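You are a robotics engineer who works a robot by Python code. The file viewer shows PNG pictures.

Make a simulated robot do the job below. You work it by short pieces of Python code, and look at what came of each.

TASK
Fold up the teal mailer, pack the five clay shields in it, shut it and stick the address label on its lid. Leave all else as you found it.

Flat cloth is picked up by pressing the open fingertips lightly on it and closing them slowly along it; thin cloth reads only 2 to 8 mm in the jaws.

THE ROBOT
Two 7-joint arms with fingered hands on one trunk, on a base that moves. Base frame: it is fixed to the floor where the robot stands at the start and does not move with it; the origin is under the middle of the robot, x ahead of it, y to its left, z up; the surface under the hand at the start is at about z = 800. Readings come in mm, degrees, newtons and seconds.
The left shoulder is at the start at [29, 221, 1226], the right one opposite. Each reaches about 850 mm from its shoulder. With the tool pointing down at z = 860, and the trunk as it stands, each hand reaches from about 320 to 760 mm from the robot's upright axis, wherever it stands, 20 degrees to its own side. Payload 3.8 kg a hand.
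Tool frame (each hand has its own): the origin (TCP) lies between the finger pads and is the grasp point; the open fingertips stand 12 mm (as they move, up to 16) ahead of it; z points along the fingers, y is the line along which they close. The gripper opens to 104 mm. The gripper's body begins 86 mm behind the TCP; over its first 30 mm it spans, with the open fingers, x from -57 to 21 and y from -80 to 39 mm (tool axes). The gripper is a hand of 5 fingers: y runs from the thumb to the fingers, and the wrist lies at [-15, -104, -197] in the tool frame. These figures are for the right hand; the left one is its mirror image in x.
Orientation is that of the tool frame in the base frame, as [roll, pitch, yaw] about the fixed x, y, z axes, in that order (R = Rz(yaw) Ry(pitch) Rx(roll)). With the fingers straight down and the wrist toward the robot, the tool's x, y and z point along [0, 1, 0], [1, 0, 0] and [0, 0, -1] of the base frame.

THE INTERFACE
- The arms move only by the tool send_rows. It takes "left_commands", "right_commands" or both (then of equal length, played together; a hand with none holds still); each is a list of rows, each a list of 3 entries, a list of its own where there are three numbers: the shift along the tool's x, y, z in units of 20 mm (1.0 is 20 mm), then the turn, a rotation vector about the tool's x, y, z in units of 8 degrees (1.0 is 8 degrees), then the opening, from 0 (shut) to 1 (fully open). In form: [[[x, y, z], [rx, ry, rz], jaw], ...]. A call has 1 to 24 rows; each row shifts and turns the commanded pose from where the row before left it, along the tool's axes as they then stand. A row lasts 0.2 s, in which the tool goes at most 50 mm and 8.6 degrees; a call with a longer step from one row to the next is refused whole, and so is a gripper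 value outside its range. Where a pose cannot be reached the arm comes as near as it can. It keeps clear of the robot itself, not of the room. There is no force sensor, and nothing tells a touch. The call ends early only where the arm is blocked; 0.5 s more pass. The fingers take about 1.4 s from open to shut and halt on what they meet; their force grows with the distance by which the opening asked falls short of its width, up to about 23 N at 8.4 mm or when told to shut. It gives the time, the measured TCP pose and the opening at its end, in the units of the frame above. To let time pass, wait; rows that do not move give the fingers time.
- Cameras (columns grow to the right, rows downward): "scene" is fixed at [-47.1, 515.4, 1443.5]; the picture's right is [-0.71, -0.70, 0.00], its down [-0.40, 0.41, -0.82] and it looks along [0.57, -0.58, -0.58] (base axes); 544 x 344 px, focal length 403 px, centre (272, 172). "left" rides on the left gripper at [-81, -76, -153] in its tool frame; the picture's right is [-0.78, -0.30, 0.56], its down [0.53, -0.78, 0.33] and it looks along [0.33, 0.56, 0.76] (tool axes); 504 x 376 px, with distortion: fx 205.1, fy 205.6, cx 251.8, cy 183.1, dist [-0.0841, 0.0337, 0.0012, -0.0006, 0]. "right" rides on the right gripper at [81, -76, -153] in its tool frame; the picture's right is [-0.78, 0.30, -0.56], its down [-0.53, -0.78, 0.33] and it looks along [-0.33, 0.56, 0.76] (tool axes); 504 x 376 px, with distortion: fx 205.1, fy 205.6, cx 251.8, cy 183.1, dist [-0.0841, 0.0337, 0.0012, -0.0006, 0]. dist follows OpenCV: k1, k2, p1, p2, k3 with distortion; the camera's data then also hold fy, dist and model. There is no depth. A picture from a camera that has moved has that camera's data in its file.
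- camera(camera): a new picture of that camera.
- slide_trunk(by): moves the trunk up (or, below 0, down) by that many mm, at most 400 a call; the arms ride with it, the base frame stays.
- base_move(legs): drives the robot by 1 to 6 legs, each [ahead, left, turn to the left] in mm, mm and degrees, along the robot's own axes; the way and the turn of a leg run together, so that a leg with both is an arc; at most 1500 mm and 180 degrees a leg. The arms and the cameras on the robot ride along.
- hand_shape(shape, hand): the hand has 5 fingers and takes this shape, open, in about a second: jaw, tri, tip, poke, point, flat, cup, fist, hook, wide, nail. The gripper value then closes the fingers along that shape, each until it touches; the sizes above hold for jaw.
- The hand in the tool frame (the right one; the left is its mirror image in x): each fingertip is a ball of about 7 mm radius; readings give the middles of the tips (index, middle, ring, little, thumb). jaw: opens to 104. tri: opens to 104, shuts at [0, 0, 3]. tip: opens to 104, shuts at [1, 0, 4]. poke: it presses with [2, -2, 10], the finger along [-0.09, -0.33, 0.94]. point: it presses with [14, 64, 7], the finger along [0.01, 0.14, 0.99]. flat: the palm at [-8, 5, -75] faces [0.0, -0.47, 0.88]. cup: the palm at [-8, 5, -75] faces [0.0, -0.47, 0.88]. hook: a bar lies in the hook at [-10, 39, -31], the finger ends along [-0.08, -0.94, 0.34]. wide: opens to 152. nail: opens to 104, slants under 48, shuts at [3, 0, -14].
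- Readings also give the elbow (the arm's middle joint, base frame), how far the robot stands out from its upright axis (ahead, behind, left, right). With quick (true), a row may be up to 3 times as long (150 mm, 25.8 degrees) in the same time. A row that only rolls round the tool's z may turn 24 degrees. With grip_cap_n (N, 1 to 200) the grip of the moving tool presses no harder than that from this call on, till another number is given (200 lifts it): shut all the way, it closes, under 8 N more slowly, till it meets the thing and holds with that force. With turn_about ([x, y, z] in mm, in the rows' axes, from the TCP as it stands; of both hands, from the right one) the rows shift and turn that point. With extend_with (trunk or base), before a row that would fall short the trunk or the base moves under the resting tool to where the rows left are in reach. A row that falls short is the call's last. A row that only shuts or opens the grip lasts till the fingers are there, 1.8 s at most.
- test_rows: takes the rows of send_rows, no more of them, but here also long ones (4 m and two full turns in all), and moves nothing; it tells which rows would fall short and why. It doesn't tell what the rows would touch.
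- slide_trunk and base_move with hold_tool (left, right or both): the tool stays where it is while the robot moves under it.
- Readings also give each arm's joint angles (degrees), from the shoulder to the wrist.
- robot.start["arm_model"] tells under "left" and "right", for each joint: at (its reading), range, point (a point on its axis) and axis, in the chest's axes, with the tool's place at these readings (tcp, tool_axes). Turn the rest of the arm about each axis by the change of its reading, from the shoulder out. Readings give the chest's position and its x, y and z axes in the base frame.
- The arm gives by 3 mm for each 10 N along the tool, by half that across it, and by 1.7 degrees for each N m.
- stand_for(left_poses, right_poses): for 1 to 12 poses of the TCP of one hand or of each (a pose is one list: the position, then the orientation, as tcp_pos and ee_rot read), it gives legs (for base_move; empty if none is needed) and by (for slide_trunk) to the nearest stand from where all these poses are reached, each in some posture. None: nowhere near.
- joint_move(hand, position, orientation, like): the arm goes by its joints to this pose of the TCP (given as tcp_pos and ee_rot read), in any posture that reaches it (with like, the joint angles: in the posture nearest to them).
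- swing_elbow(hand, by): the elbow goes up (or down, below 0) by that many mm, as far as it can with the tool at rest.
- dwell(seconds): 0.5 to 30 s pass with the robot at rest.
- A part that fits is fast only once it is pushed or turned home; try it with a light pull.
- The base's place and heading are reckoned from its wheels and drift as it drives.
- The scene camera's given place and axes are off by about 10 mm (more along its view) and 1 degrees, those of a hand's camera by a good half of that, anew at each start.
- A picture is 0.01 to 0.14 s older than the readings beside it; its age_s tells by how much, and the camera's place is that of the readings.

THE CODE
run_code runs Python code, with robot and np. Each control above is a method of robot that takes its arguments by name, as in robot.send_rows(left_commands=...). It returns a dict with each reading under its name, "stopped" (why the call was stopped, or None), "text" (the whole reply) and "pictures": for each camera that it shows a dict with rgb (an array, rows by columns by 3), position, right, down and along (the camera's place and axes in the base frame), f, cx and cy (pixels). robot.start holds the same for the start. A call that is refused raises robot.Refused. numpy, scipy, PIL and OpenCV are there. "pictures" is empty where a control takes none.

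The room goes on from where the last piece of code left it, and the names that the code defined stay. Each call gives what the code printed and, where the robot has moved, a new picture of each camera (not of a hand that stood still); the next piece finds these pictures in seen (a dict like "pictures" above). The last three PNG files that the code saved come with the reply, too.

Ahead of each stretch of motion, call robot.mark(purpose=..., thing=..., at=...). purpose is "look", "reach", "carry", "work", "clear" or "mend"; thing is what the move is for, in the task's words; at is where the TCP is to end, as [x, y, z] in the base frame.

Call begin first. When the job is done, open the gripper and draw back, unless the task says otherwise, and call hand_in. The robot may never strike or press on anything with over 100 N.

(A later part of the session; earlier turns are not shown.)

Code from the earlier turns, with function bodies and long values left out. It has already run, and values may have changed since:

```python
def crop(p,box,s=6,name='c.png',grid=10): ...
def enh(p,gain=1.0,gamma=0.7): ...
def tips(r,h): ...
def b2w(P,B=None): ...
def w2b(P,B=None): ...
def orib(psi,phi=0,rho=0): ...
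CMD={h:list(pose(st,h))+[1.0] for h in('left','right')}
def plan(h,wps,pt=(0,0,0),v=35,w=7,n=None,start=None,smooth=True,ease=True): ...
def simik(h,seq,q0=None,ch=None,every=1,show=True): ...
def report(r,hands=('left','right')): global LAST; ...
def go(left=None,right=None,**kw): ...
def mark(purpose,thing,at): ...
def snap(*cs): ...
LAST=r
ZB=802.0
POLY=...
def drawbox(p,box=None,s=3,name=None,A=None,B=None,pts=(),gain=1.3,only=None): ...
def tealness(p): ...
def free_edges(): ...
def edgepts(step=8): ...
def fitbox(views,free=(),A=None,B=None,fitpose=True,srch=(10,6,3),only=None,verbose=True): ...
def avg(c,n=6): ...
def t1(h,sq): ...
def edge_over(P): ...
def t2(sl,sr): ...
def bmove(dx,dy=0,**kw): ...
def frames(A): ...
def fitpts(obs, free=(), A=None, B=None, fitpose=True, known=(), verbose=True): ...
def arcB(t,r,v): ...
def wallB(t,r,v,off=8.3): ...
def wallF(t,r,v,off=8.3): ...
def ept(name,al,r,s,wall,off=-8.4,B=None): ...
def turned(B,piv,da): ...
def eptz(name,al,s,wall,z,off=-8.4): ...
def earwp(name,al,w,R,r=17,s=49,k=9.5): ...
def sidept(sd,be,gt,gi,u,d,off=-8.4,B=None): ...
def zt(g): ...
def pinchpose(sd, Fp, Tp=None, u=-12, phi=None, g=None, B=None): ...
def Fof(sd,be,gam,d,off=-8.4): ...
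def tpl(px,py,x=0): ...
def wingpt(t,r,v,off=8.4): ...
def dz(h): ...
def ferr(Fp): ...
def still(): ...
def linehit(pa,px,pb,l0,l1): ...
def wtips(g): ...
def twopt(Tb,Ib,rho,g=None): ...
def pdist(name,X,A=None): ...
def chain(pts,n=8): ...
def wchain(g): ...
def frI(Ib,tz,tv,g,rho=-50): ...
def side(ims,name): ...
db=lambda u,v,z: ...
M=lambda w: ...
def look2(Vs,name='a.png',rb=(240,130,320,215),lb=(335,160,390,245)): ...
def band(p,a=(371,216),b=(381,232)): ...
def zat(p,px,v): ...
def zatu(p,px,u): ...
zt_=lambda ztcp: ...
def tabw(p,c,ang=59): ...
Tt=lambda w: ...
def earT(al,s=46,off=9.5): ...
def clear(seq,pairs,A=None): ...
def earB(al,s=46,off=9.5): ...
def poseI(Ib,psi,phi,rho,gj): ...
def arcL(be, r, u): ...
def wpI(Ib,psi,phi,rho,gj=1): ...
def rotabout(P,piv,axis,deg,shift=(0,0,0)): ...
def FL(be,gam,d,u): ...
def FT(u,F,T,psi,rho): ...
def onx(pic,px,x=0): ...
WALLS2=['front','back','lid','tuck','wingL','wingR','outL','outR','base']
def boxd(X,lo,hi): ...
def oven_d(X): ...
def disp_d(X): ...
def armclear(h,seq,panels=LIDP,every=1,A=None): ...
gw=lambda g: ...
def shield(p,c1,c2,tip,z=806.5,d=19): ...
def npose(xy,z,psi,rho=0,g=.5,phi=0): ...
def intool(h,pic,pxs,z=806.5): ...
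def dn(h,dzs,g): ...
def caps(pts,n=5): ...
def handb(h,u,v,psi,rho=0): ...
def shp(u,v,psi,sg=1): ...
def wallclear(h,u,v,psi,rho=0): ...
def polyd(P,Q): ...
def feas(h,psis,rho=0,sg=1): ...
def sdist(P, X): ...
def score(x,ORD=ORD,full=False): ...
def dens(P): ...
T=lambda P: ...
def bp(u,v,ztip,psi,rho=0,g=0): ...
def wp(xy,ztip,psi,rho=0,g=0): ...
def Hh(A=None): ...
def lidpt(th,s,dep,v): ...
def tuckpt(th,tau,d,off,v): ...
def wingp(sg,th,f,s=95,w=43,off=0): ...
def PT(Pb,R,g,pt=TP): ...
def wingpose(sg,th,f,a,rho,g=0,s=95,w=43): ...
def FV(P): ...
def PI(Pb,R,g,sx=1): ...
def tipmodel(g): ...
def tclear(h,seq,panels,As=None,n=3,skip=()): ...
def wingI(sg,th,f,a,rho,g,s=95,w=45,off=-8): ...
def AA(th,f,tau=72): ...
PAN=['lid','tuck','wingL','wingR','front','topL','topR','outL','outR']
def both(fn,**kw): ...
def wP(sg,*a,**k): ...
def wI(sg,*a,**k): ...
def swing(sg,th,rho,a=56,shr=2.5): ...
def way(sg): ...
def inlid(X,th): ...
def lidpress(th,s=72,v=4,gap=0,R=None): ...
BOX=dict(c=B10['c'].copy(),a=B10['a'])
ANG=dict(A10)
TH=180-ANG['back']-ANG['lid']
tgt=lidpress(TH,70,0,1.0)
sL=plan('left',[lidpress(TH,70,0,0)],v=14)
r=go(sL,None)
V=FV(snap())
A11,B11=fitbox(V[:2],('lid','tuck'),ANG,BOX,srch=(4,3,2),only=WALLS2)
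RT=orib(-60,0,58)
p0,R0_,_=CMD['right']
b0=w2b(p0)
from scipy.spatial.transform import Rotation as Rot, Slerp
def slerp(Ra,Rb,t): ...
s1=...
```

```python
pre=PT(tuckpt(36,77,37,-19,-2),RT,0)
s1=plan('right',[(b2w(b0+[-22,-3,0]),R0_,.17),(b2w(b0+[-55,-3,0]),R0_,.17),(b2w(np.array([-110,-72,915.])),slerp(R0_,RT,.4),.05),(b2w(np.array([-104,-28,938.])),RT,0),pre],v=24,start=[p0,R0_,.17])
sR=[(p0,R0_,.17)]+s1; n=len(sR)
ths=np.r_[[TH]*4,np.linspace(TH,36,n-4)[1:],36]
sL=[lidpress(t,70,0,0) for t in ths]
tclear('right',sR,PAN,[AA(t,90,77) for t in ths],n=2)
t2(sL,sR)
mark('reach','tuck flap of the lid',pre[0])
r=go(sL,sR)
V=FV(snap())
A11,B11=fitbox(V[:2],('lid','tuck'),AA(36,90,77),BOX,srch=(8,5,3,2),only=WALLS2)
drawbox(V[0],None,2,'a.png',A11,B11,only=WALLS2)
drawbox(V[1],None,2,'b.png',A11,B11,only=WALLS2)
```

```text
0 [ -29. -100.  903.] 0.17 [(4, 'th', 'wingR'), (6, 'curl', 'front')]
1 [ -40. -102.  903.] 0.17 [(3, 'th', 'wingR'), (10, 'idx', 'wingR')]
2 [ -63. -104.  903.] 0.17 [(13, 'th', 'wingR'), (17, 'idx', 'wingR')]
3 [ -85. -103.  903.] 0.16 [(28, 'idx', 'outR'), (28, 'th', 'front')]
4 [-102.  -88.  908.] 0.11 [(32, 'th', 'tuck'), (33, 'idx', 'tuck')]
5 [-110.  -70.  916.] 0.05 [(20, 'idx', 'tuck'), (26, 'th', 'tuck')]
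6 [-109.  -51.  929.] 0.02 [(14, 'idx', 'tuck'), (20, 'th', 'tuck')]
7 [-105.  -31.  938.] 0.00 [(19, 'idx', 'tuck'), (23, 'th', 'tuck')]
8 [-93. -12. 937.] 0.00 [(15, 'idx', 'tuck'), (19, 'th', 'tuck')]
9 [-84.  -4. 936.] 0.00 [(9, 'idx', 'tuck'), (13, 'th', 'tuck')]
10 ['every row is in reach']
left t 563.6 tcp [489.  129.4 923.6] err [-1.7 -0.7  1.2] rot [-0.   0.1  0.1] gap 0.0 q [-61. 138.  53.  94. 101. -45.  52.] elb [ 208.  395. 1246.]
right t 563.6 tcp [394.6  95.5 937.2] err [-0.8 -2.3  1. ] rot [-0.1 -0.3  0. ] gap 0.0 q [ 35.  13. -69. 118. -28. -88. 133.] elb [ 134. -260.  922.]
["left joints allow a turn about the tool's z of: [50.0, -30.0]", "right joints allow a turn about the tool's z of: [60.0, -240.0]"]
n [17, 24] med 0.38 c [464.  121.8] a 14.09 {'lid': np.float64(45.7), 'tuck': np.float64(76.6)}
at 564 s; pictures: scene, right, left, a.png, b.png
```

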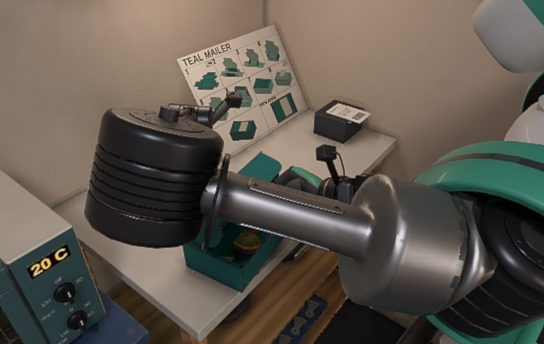

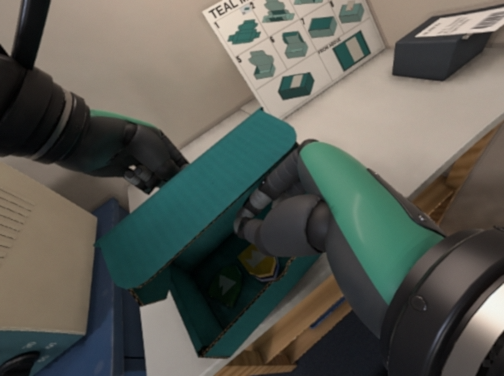

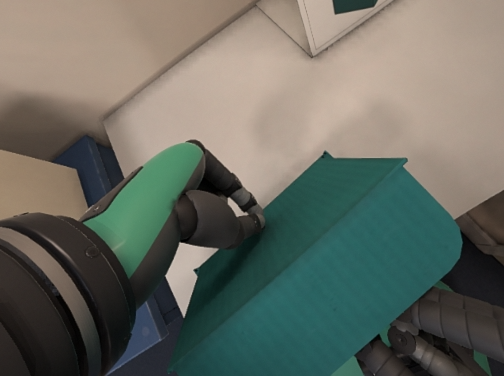

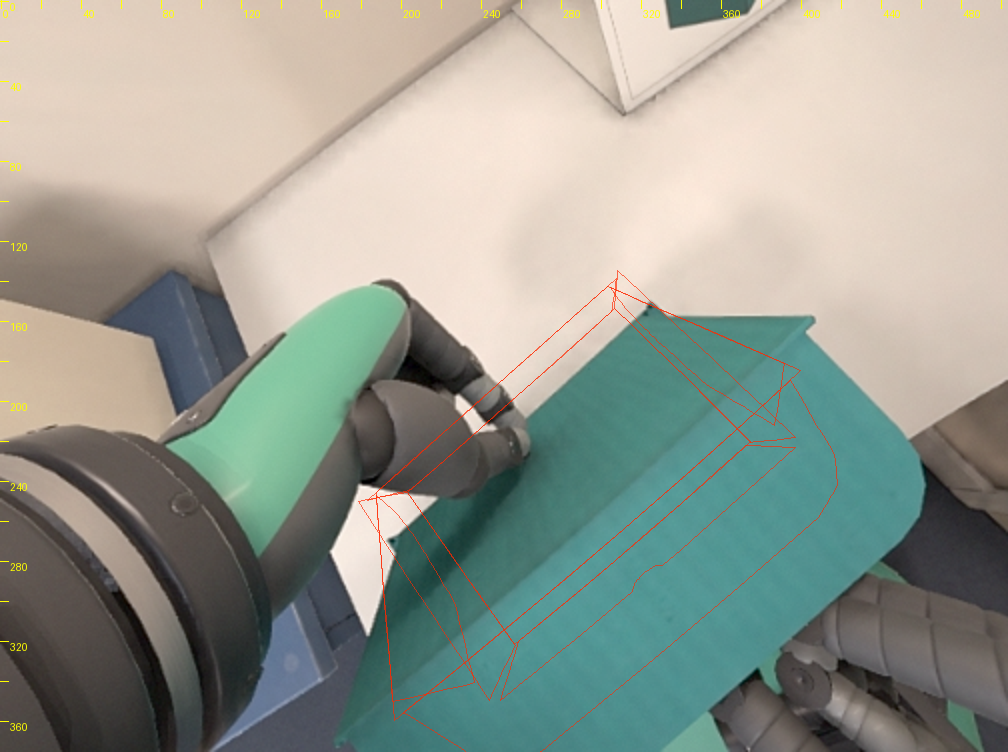

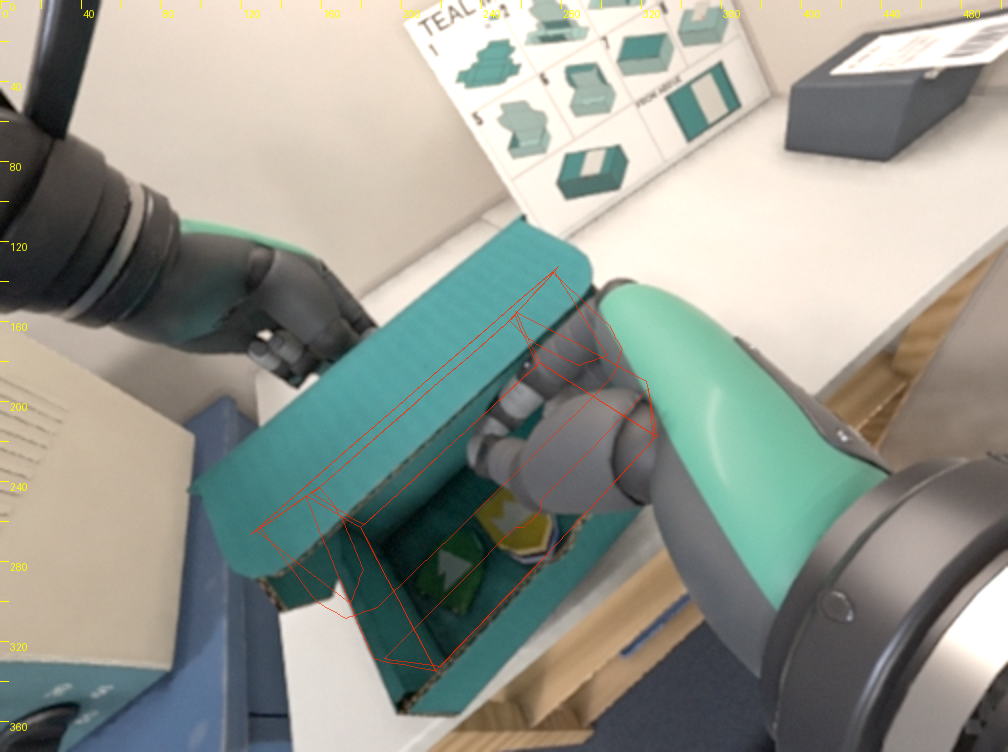

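```python
crop(enh(V[1],1.8),(80,90,340,376),4,'a.png')
crop(enh(V[0],1.5),(160,130,480,376),4,'b.png')
crop(enh(V[2],1.5),(170,135,330,300),6,'c.png')
```

```text
at 564 s; pictures: a.png, b.png, c.png
```

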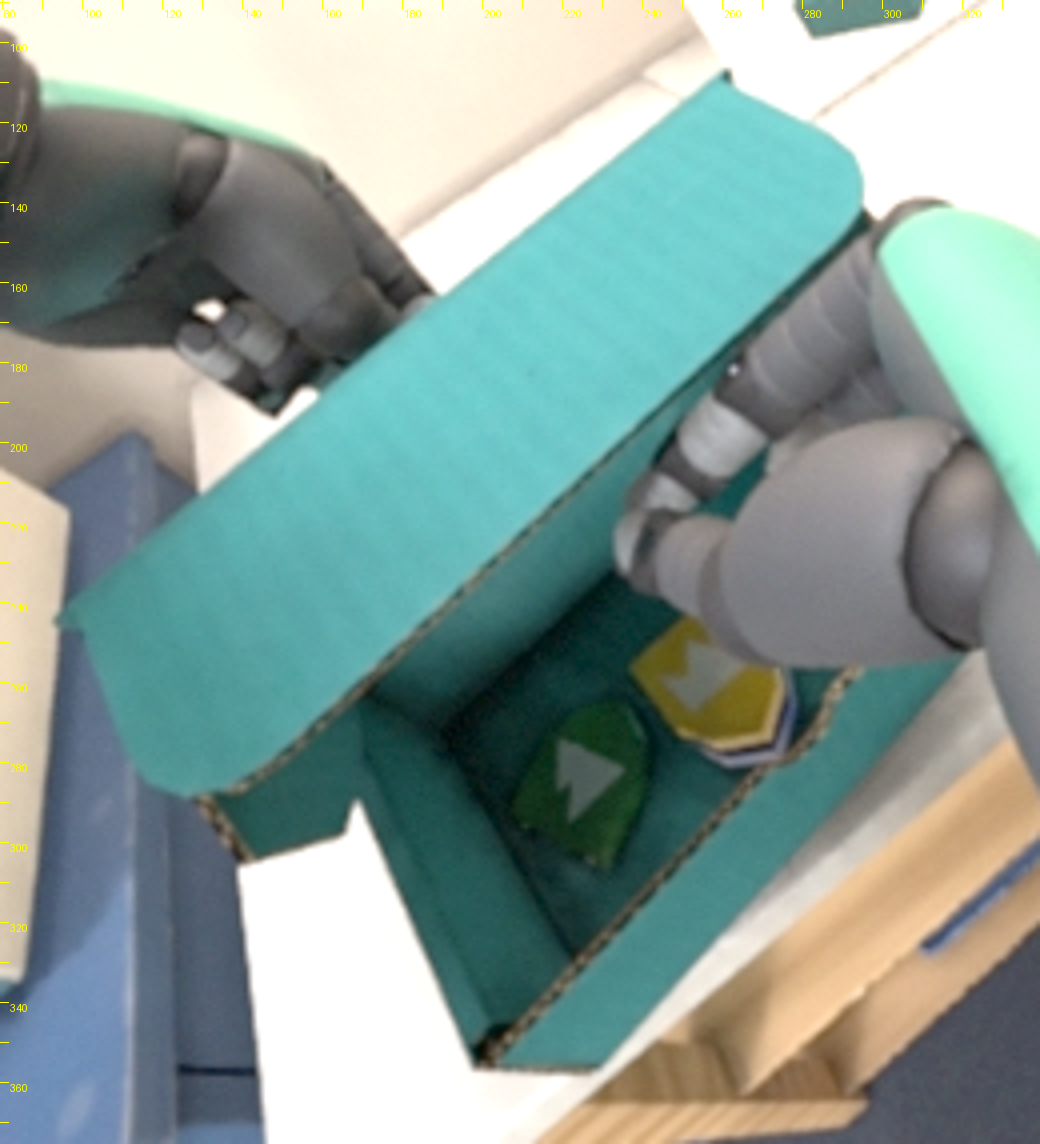

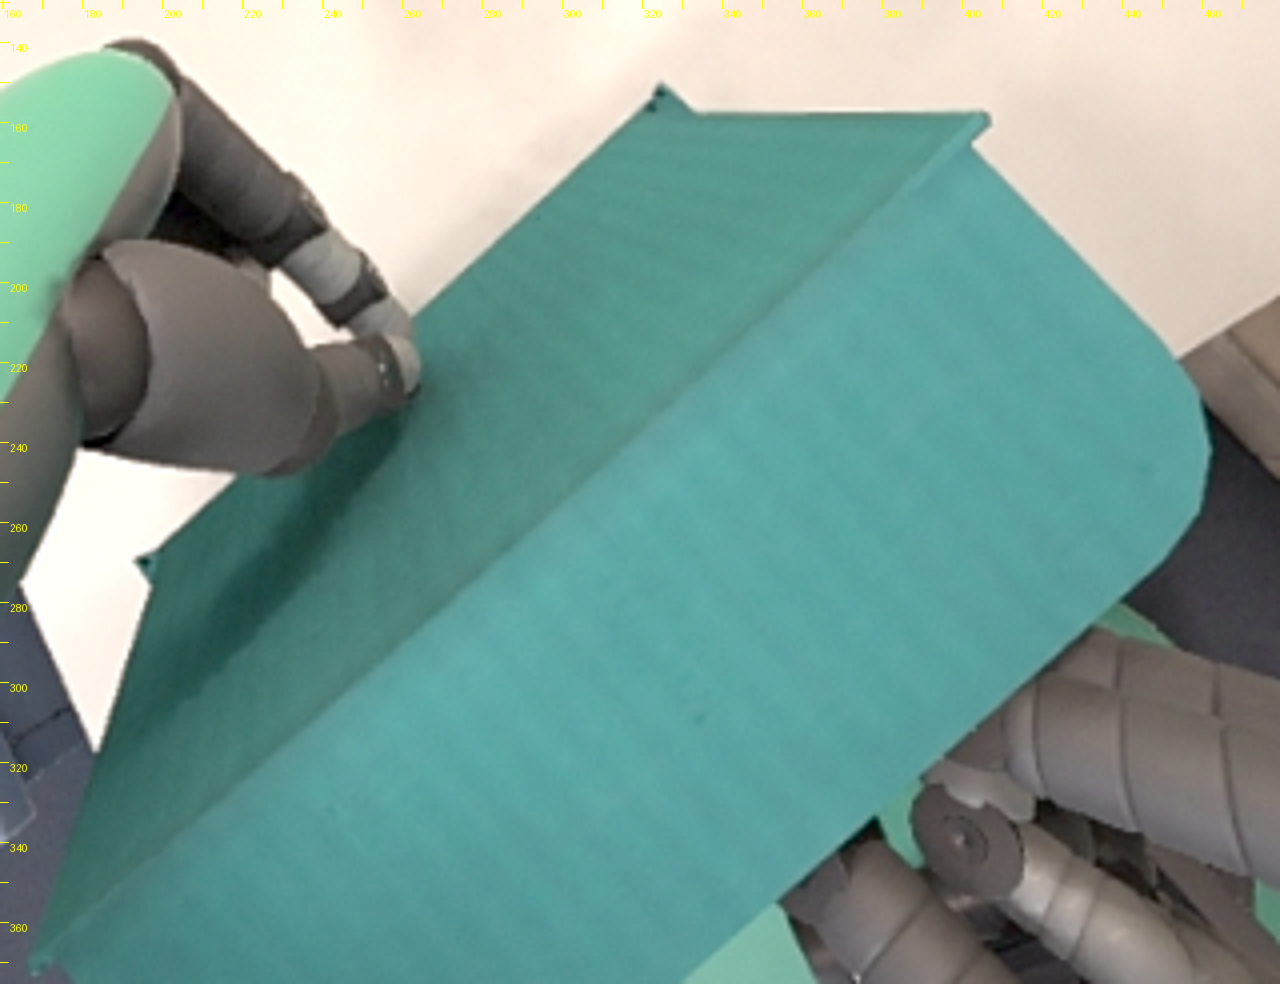

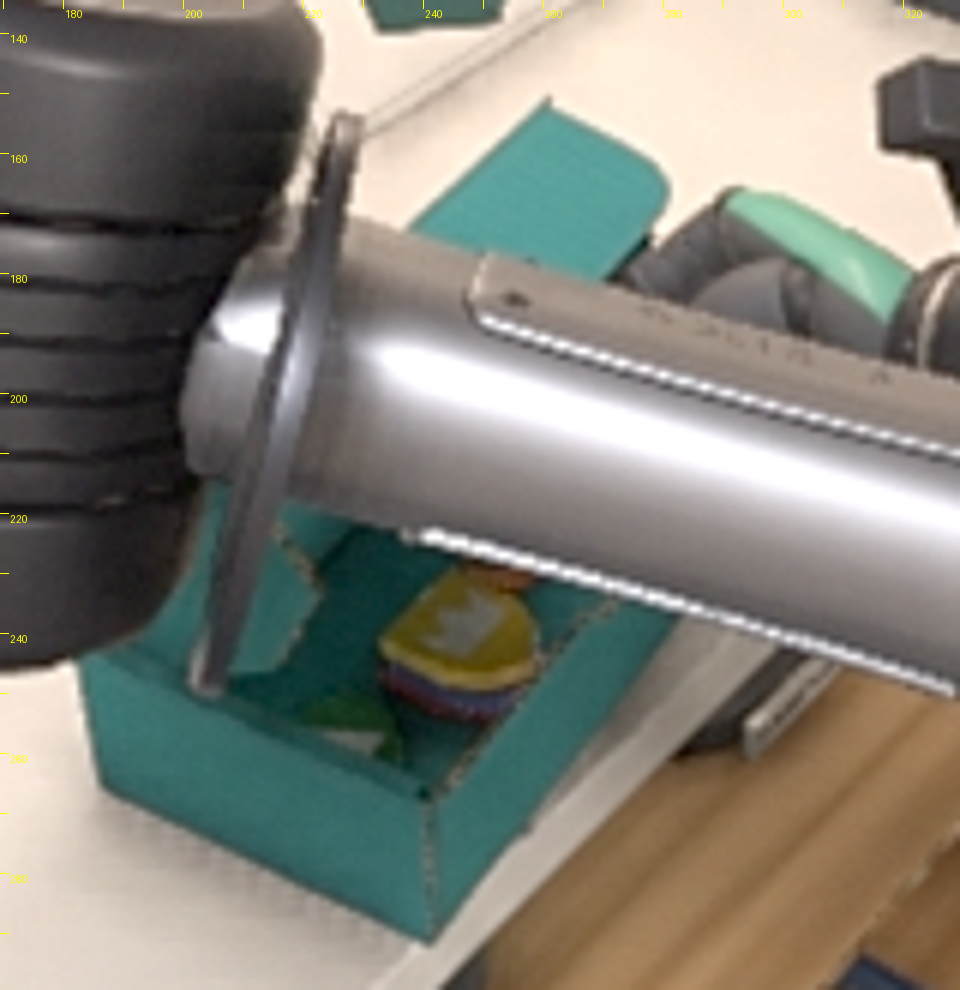

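```python
obs=[(V[1],'lid',(263.5,-97),(260.5,107.5)),(V[1],'lid',(263.5,97),(93.5,244.5)),(V[0],'lid',(263.5,-97),(406.5,158)),(V[0],'lid',(263.5,97),(167,372)),
     (V[2],'base',(67,108),(186,265.5)),(V[2],'base',(-67,108),(241,291.5)),(V[2],'lid',(263.5,-97),(260.5,151)),(V[1],'tuck',(324,74),(128,288))]
A11,B11=fitpts(obs,('lid','tuck'),AA(58,90,77),dict(c=np.array([445,120,0.]),a=16))
A11,B11=fitbox(V,('lid','tuck'),A11,B11,srch=(4,3,2),only=WALLS2)
A11,B11=fitbox(V,('lid','tuck','back','front'),A11,B11,srch=(3,2),only=WALLS2)
print('theta',180-A11['back']-A11['lid'])
drawbox(V[0],None,2,'a.png',A11,B11,only=WALLS2,pts=tips(LAST,'right')[[0,4]])
drawbox(V[1],(60,80,380,376),3,'b.png',A11,B11,only=WALLS2)
drawbox(V[2],(170,135,330,300),6,'c.png',A11,B11,only=WALLS2)
for c in ((-67,108.5),(-67,-108.5),(67,108.5),(67,-108.5)):
    X=b2w(np.array([*c,800.]),B11); print(X.round(), 'margin',(X[0]-(373.5-.115*X[1])).round())
```

```text
res [ 2.1  1.7  1.1  3.4  0.3  0.7  0.7 11.4] c [437.3 114.9] a 14.68 {'lid': 23.9, 'tuck': 61.2}
n [96, 90, 93] med 0.47 c [436.4 114.8] a 15.00 {'lid': np.float64(23.1), 'tuck': np.float64(75.2)}
n [96, 89, 94] med 0.35 c [436.1 114.7] a 14.86 {'lid': np.float64(23.8), 'tuck': np.float64(74.9), 'back': np.float64(91.4), 'front': np.float64(85.2)}
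theta 64.80481272063318
[343. 202. 800.] margin -7.0
[399.  -7. 800.] margin 25.0
[473. 237. 800.] margin 127.0
[529.  27. 800.] margin 158.0
at 564 s; pictures: a.png, b.png, c.png
```

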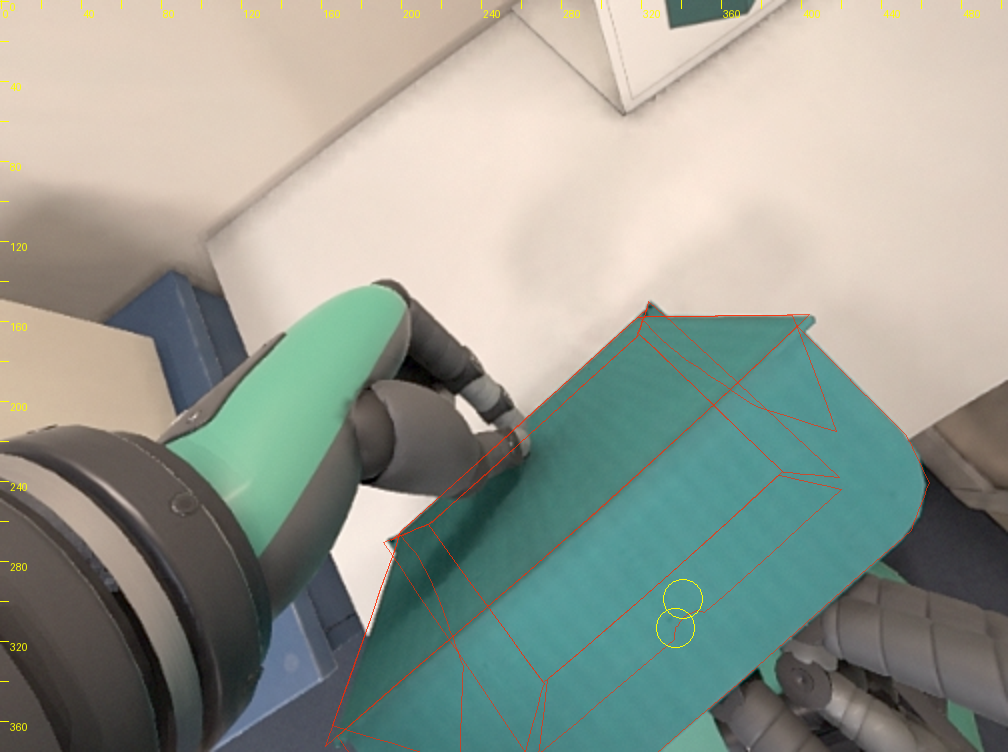

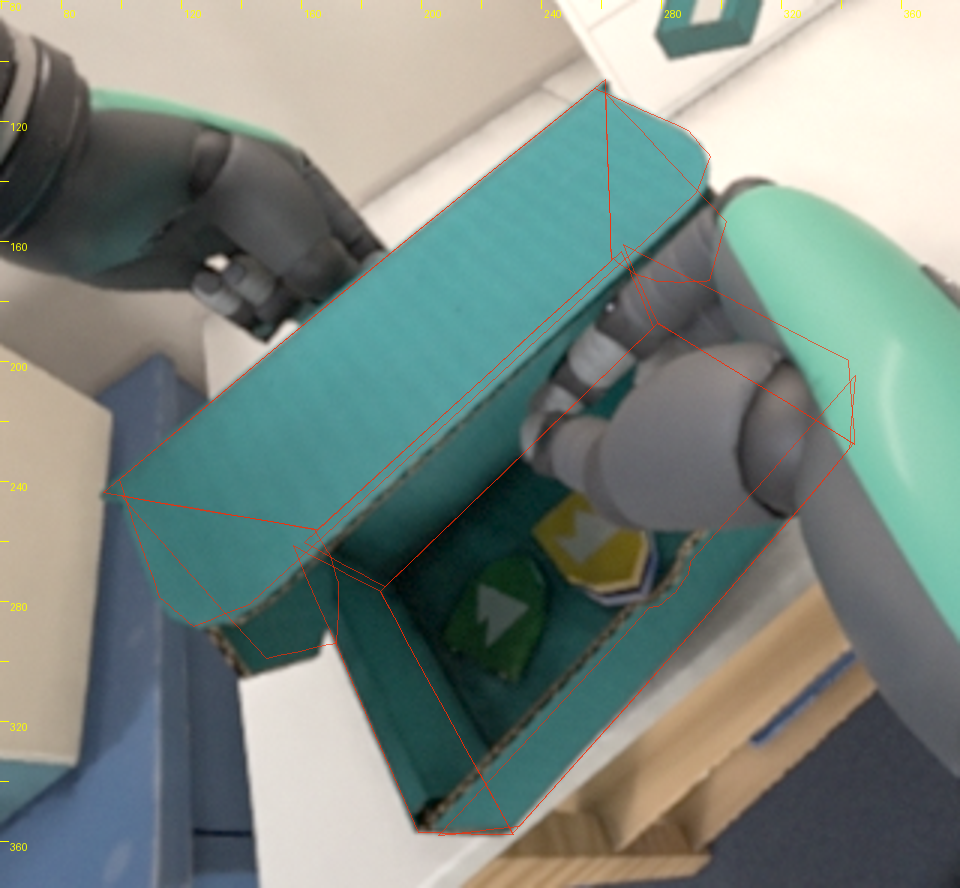

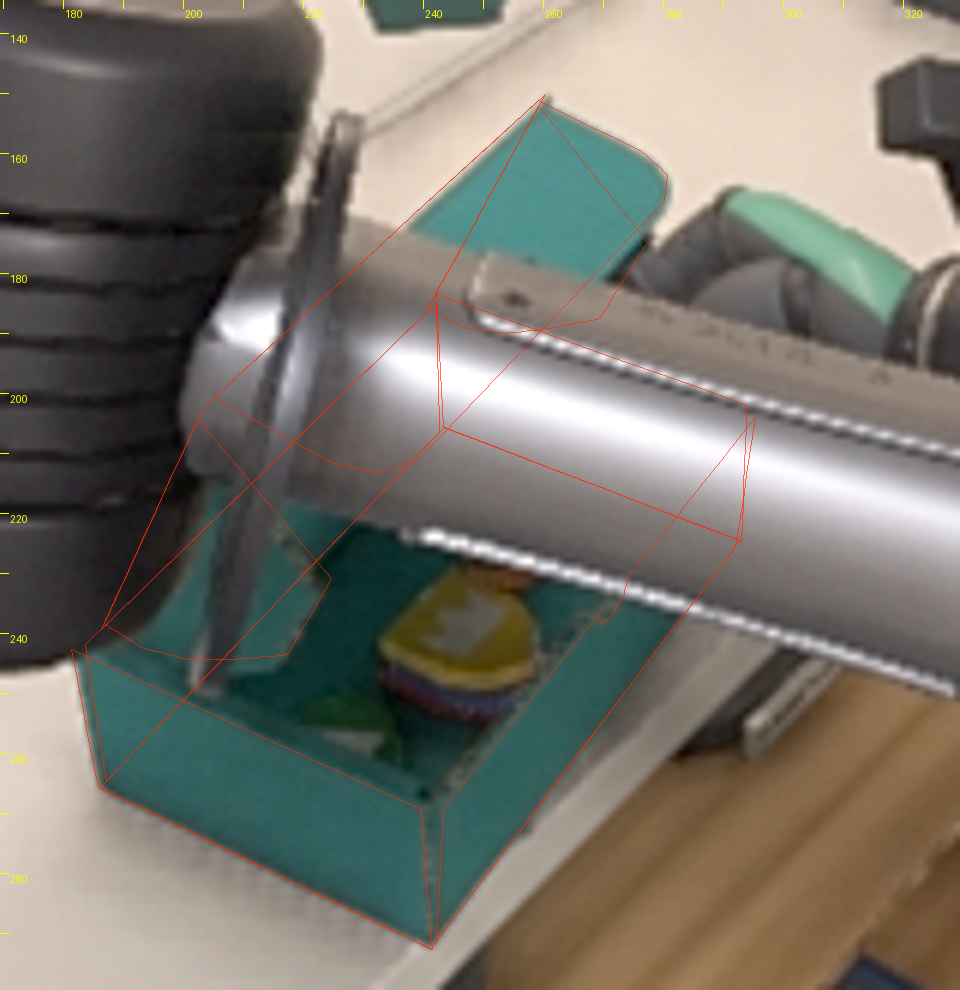

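```python
BOX=dict(c=B11['c'].copy(),a=B11['a']); ANG=dict(A11); TH=180-ANG['back']-ANG['lid']
ims=[]
for f in (60,83):
    A_=dict(ANG,wingR=f,wingL=f)
    ims.append([drawbox(V[0],(300,120,480,280),3,None,A_,BOX,only=['wingR']),drawbox(V[2],(190,140,310,260),4,None,A_,BOX,only=['wingR','wingL']),drawbox(V[1],(100,100,360,330),2,None,A_,BOX,only=['wingR','wingL'],gain=2)])
side(ims[0],'a.png'); side(ims[1],'b.png')
crop(enh(V[1],3),(230,130,340,230),9,'c.png')
print('L',inlid(w2b(tips(LAST,'left')[0]),TH),inlid(w2b(tips(LAST,'left')[4]),TH),'R',w2b(CMD['right'][0]).round(),inlid(w2b(CMD['right'][0]),TH))
tclear('right',[CMD['right']],PAN,n=6); tclear('left',[CMD['left']],PAN,n=6)
```

```text
L [ 47.6 -15.1  -2.2] [54.4 -9.   2.3] R [-44.  -6. 936.] [107.7  69.8  -6. ]
0 [-44.  -6. 936.] 0.00 [(4, 'idx', 'tuck'), (16, 'curl', 'tuck'), (22, 'th', 'tuck'), (26, 'body', 'tuck'), (39, 'curl', 'wingR'), (46, 'curl', 'front')]
0 [ 57.   1. 922.] 0.00 [(-1, 'th', 'lid'), (8, 'idx', 'lid'), (26, 'th', 'tuck'), (32, 'curl', 'lid'), (63, 'curl', 'wingL'), (66, 'body', 'lid')]
at 564 s; pictures: a.png, b.png, c.png
```

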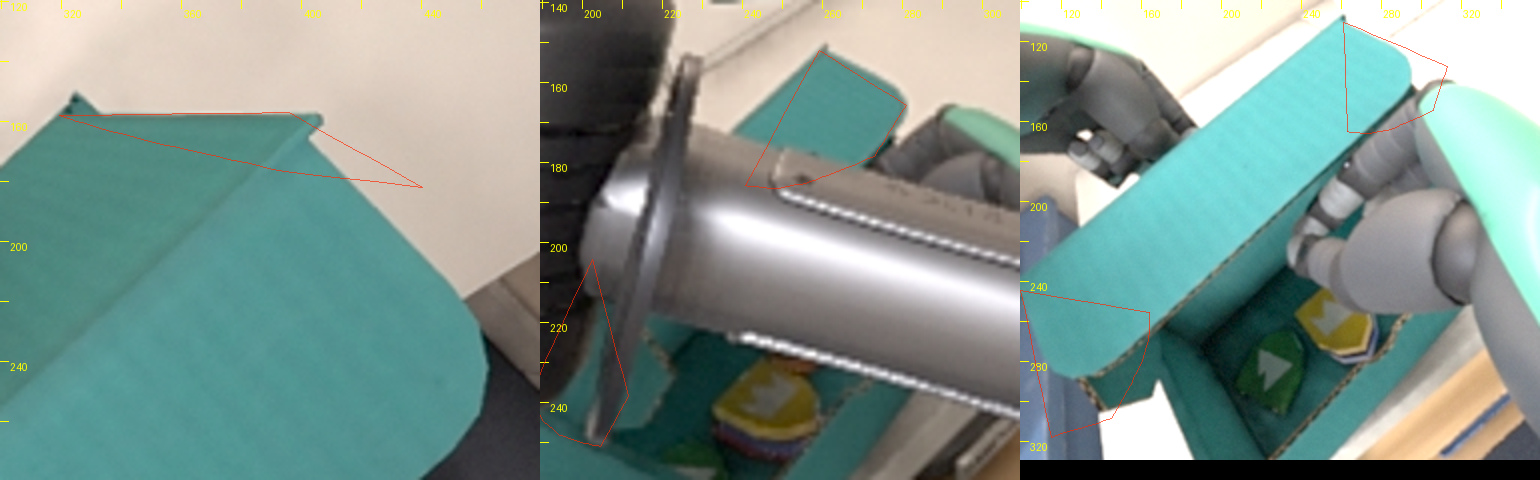

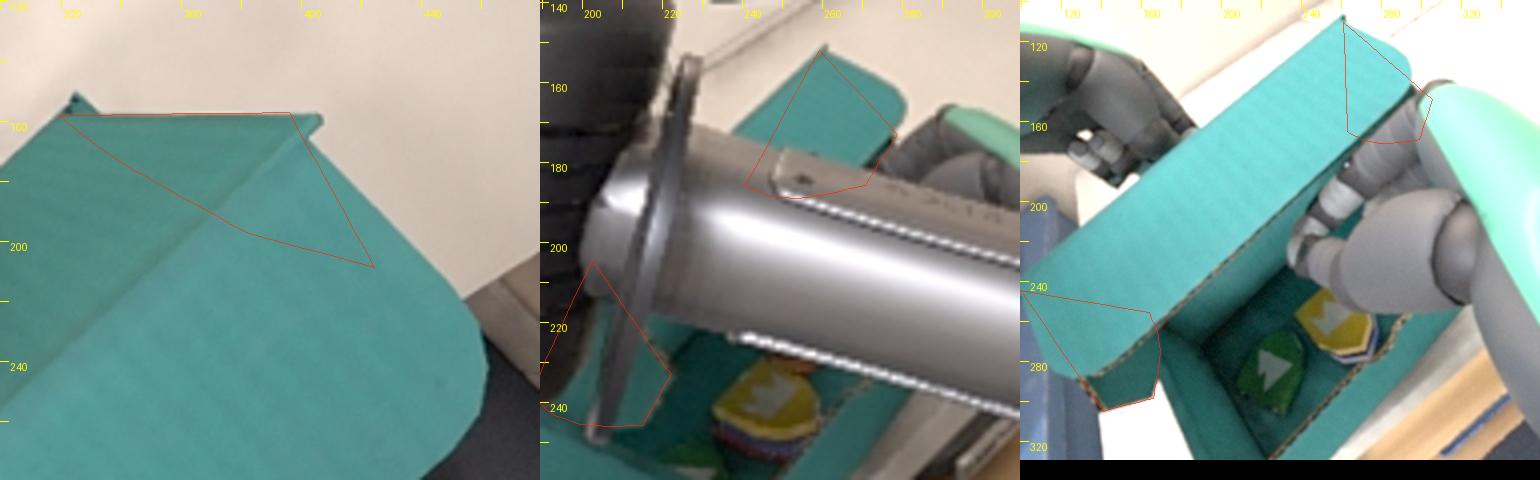

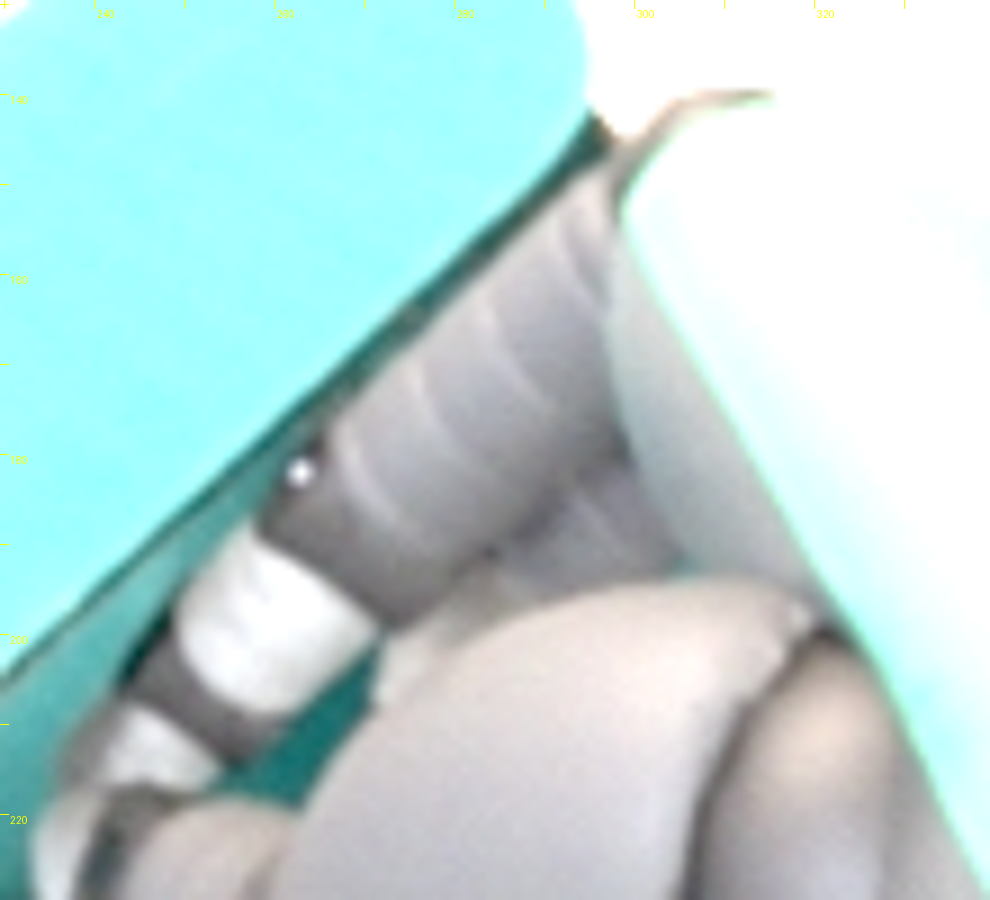

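```python
ANG['wingL']=ANG['wingR']=84
def frontpt(h,off,v,A=None):
    f=np.radians((A or ANG)['front']); return np.array([-67-h*np.cos(f)-off*np.sin(f),v,ZB+h*np.sin(f)-off*np.cos(f)])
def lead(R,n):  # tool point of the shut tips that leads along world direction n (right hand)
    c=[np.array(x,float) for x in ((1.3,5,4),(0,-6,3))]; k=max(c,key=lambda x:(R@x)@n); return k
def touchR(Pb,R,nb,gap=0):
    n=db(*nb); k=lead(R,n); return (b2w(Pb)-n*(7.3+gap)-R@k,R,0)
RT=orib(-52,0,58)
fw=touchR(frontpt(32,1.25,0),RT,(1,0,0),3)
print(w2b(fw[0]))
b0=w2b(CMD['right'][0])
sR=plan('right',[(b2w(np.array([-64,-6,918.])),CMD['right'][1],0),(b2w(np.array([-96,-4,890.])),RT,0),(b2w(np.array([-97,0,850.])),RT,0),fw],v=22)
tclear('right',sR,PAN,n=3); simik('right',sR,every=2); t2(None,sR)
```

```text
[-87.49988237   1.42748546 834.80256527]
0 [-52.  -6. 929.] 0.00 [(15, 'idx', 'tuck'), (27, 'curl', 'tuck'), (32, 'th', 'tuck')]
1 [-68.  -6. 915.] 0.00 [(34, 'curl', 'front'), (36, 'idx', 'tuck'), (37, 'th', 'front')]
2 [-86.  -5. 903.] 0.00 [(26, 'idx', 'front'), (29, 'th', 'front'), (31, 'curl', 'front')]
3 [-96.  -4. 885.] 0.00 [(16, 'idx', 'front'), (22, 'curl', 'front'), (23, 'th', 'front')]
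4 [-97.  -2. 864.] 0.00 [(11, 'idx', 'front'), (14, 'curl', 'front'), (19, 'th', 'front')]
5 [-94.   1. 843.] 0.00 [(9, 'idx', 'front'), (12, 'curl', 'front'), (18, 'th', 'front')]
6 [-87.   1. 835.] 0.00 [(3, 'idx', 'front'), (6, 'curl', 'front'), (11, 'th', 'front')]
0 [388.  96. 929.] q [ 34.  14. -70. 119. -29. -88. 134.] e0.0 elb [ 127. -265.  919.] wr [ 191.   41. 1021.]
2 [354.  88. 903.] q [ 30.  20. -74. 123. -31. -85. 136.] e0.0 elb [ 107. -294.  915.] wr [162.  21. 995.]
4 [343.  88. 864.] q [ 28.  23. -77. 121. -34. -78. 140.] e0.0 elb [  95. -310.  915.] wr [154.  11. 956.]
6 [351.  94. 835.] q [ 28.  22. -77. 115. -36. -74. 144.] e0.0 elb [  94. -305.  913.] wr [162.  17. 927.]
7 ['every row is in reach']
at 564 s; pictures: scene
```

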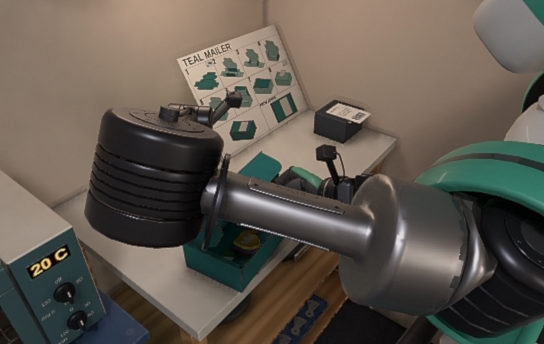

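```python
def sh(P,D,dv=0): return (P[0]+db(D,dv,0),P[1],P[2])
print(w2b(lidpress(TH,52,0,0)[0]).round(1),w2b(CMD['left'][0]).round(1))
mark('mend','mailer slid to the table edge: brace its front wall and push it back',fw[0])
r=go(None,sR)
V=FV(snap())
A12,B12=fitbox(V,('lid','tuck'),ANG,BOX,srch=(4,3,2),only=WALLS2)
```

```text
[ 57.9   0.6 925. ] [ 56.8   0.8 922.4]
left t 565.6 tcp [489.2 129.5 923.4] err [-1.5 -0.6  1. ] rot [-0.1  0.1  0.1] gap 0.0 q [-61. 138.  53.  94. 101. -45.  52.] elb [ 208.  395. 1246.]
right t 565.6 tcp [351.7  92.6 836.1] err [ 0.6 -1.1  1.3] rot [-0.1 -0.5 -0.1] gap 0.0 q [ 28.  22. -77. 115. -36. -74. 144.] elb [  91. -304.  910.]
["right joints allow a turn about the tool's z of: [100.0, -230.0]"]
n [98, 109, 93] med 0.31 c [436.  114.1] a 14.93 {'lid': np.float64(24.0), 'tuck': np.float64(75.7)}
at 566 s; pictures: scene, right
```

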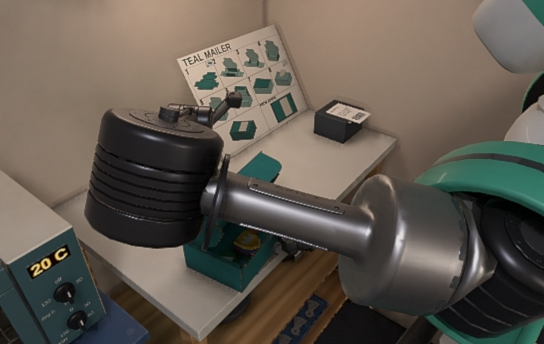

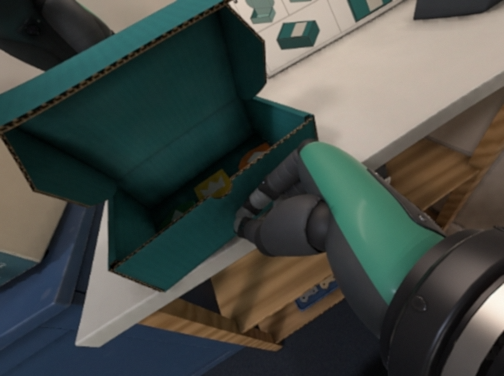

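```python
K=6
sL=[lidpress(TH,49.5,0,0)]+[sh(lidpress(t,s,0,0),D) for t,s,D in zip(np.linspace(TH,48,K+1)[1:],np.linspace(49.5,55,K+1)[1:],np.linspace(0,24,K+1)[1:])]
sR=[sh(fw,3.5)]+[sh(fw,3.5+D) for D in np.linspace(0,24,K+1)[1:]]
print([w2b(p[0]).round(1) for p in sL])
mark('work','lid of the mailer: close it while the box is braced',sL[-1][0])
r=go(sL,sR)
V=FV(snap())
Bg=dict(c=BOX['c']+db(24,0,0),a=BOX['a'])
A12,B12=fitbox(V,('lid','tuck'),AA(48,86,76),Bg,srch=(8,5,3,2),only=WALLS2); print('theta',180-A12['back']-A12['lid'])
drawbox(V[1],(0,0,380,330),3,'b.png',A12,B12,only=WALLS2,gain=1.8)
```

```text
[array([ 58.9,   0.6, 922.8]), array([ 59.8,   0.6, 923. ]), array([ 60.6,   0.6, 923.1]), array([ 61.4,   0.6, 923. ]), array([ 62.1,   0.6, 922.6]), array([ 62.9,   0.6, 922.1]), array([ 63.6,   0.6, 921.4])]
left t 567.3 tcp [499.  131.  925.8] err [ 1.6 -0.6  4.4] rot [-0.2 -0.3  0.3] gap 0.0 q [-61. 139.  54.  92. 102. -45.  50.] elb [ 214.  392. 1245.]
right t 567.3 tcp [373.6  99.4 835.1] err [-4.1 -1.3  0.3] rot [-0.1  0.   0.2] gap 0.0 q [ 30.  20. -76. 111. -33. -72. 143.] elb [ 105. -298.  915.]
["left joints allow a turn about the tool's z of: [50.0, -30.0]", "right joints allow a turn about the tool's z of: [100.0, -230.0]"]
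n [47, 111, 51] med 0.47 c [452.3 118.8] a 11.72 {'lid': np.float64(37.2), 'tuck': np.float64(94.5)}
theta 51.38523376756143
at 567 s; pictures: scene, right, left, b.png
```

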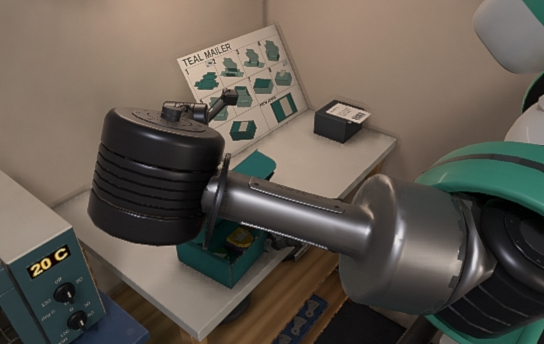

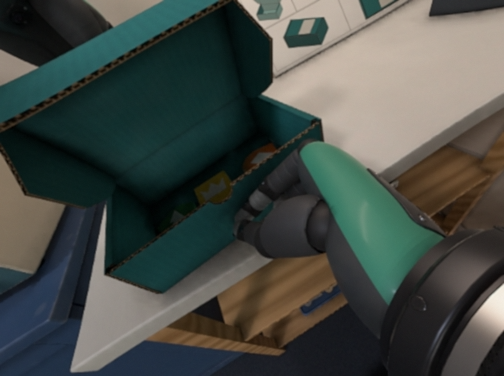

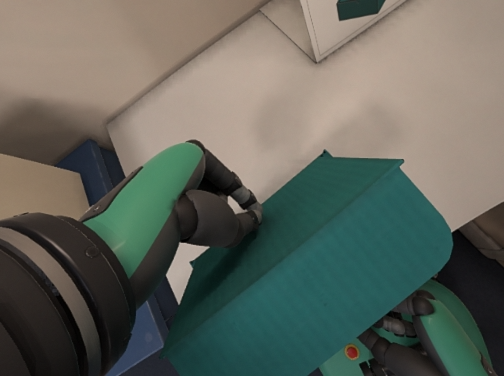

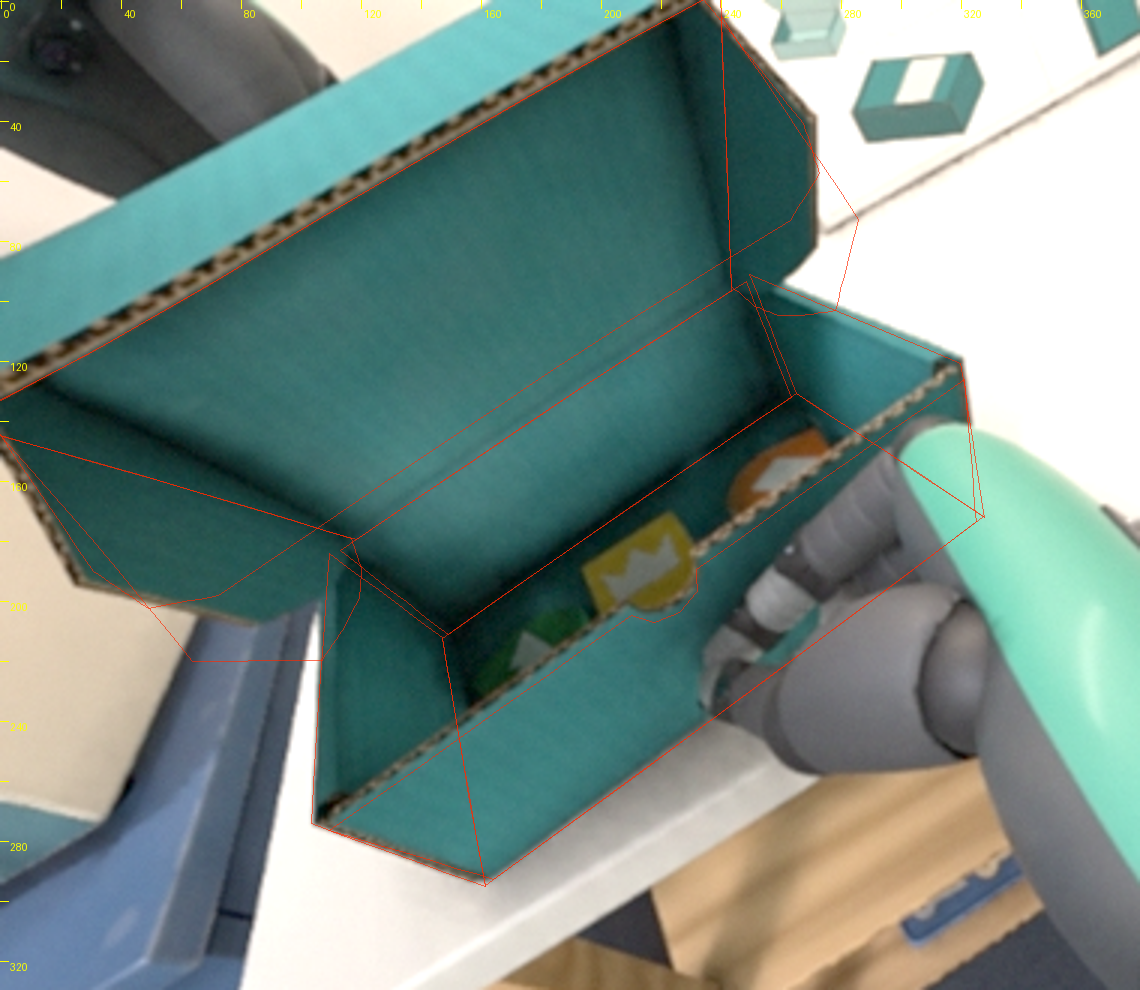

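```python
print(tips(LAST,'left')[[0,4]].round(1), LAST['left_fingertips'], LAST['right_fingertips'])
obs=[(V[0],'lid',(263.5,-97),(403,159.5)),(V[1],'wingL',(237,155),(25,194.5)),(V[1],'wingL',(191,155),(85,208)),(V[1],'wingR',(237,-155),(271.5,39)),(V[1],'wingR',(191,-155),(272,81)),
 (V[1],'front',(-67,105),(160,292.5)),(V[1],'front',(-133.5,105),(106,272)),(V[1],'front',(-133.5,-105),(319.5,120))]
A12,B12=fitpts(obs,('lid','wingL','wingR','front'),AA(62,82,76),dict(c=np.array([452,119,0.]),a=12))
A12,B12=fitbox(V,('lid','tuck','wingL','wingR','front','back'),A12,B12,srch=(3,2),only=WALLS2); print('theta',180-A12['back']-A12['lid'])
drawbox(V[1],(0,0,380,330),3,'b.png',A12,B12,only=WALLS2+['topL','topR'],gain=1.8)
side([crop(enh(V[1],2.5),(70,160,150,240),9,None),crop(enh(V[1],2.0),(220,60,300,140),9,None)],'a.png')
drawbox(V[2],(170,135,330,300),6,'c.png',A12,B12,only=WALLS2)
```

```text
[[505.2 127.4 919.4]
 [499.3 133.2 924.7]] [[-2.0, 8.0, 5.0], [9.1, -1.1, -59.1], [24.9, -5.2, -64.4], [37.4, -6.6, -70.2], [2.4, 0.5, 0.4]] [[1.9, 2.2, 3.6], [-9.2, -2.5, -58.1], [-26.1, -4.4, -65.0], [-37.8, -5.3, -70.1], [-1.4, -6.6, 2.7]]
res [0.5 1.4 0.2 1.2 4.9 1.6 0.5 7.5] c [450.7 119.3] a 10.09 {'lid': 23.8, 'wingL': 81.5, 'wingR': 83.2, 'front': 89.0}
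n [93, 78, 86] med 0.42 c [453.  119.5] a 12.28 {'lid': np.float64(23.1), 'tuck': np.float64(73.0), 'wingL': np.float64(86.2), 'wingR': np.float64(84.2), 'front': np.float64(87.0), 'back': np.float64(93.1)}
theta 63.80025833723376
at 567 s; pictures: b.png, a.png, c.png
```

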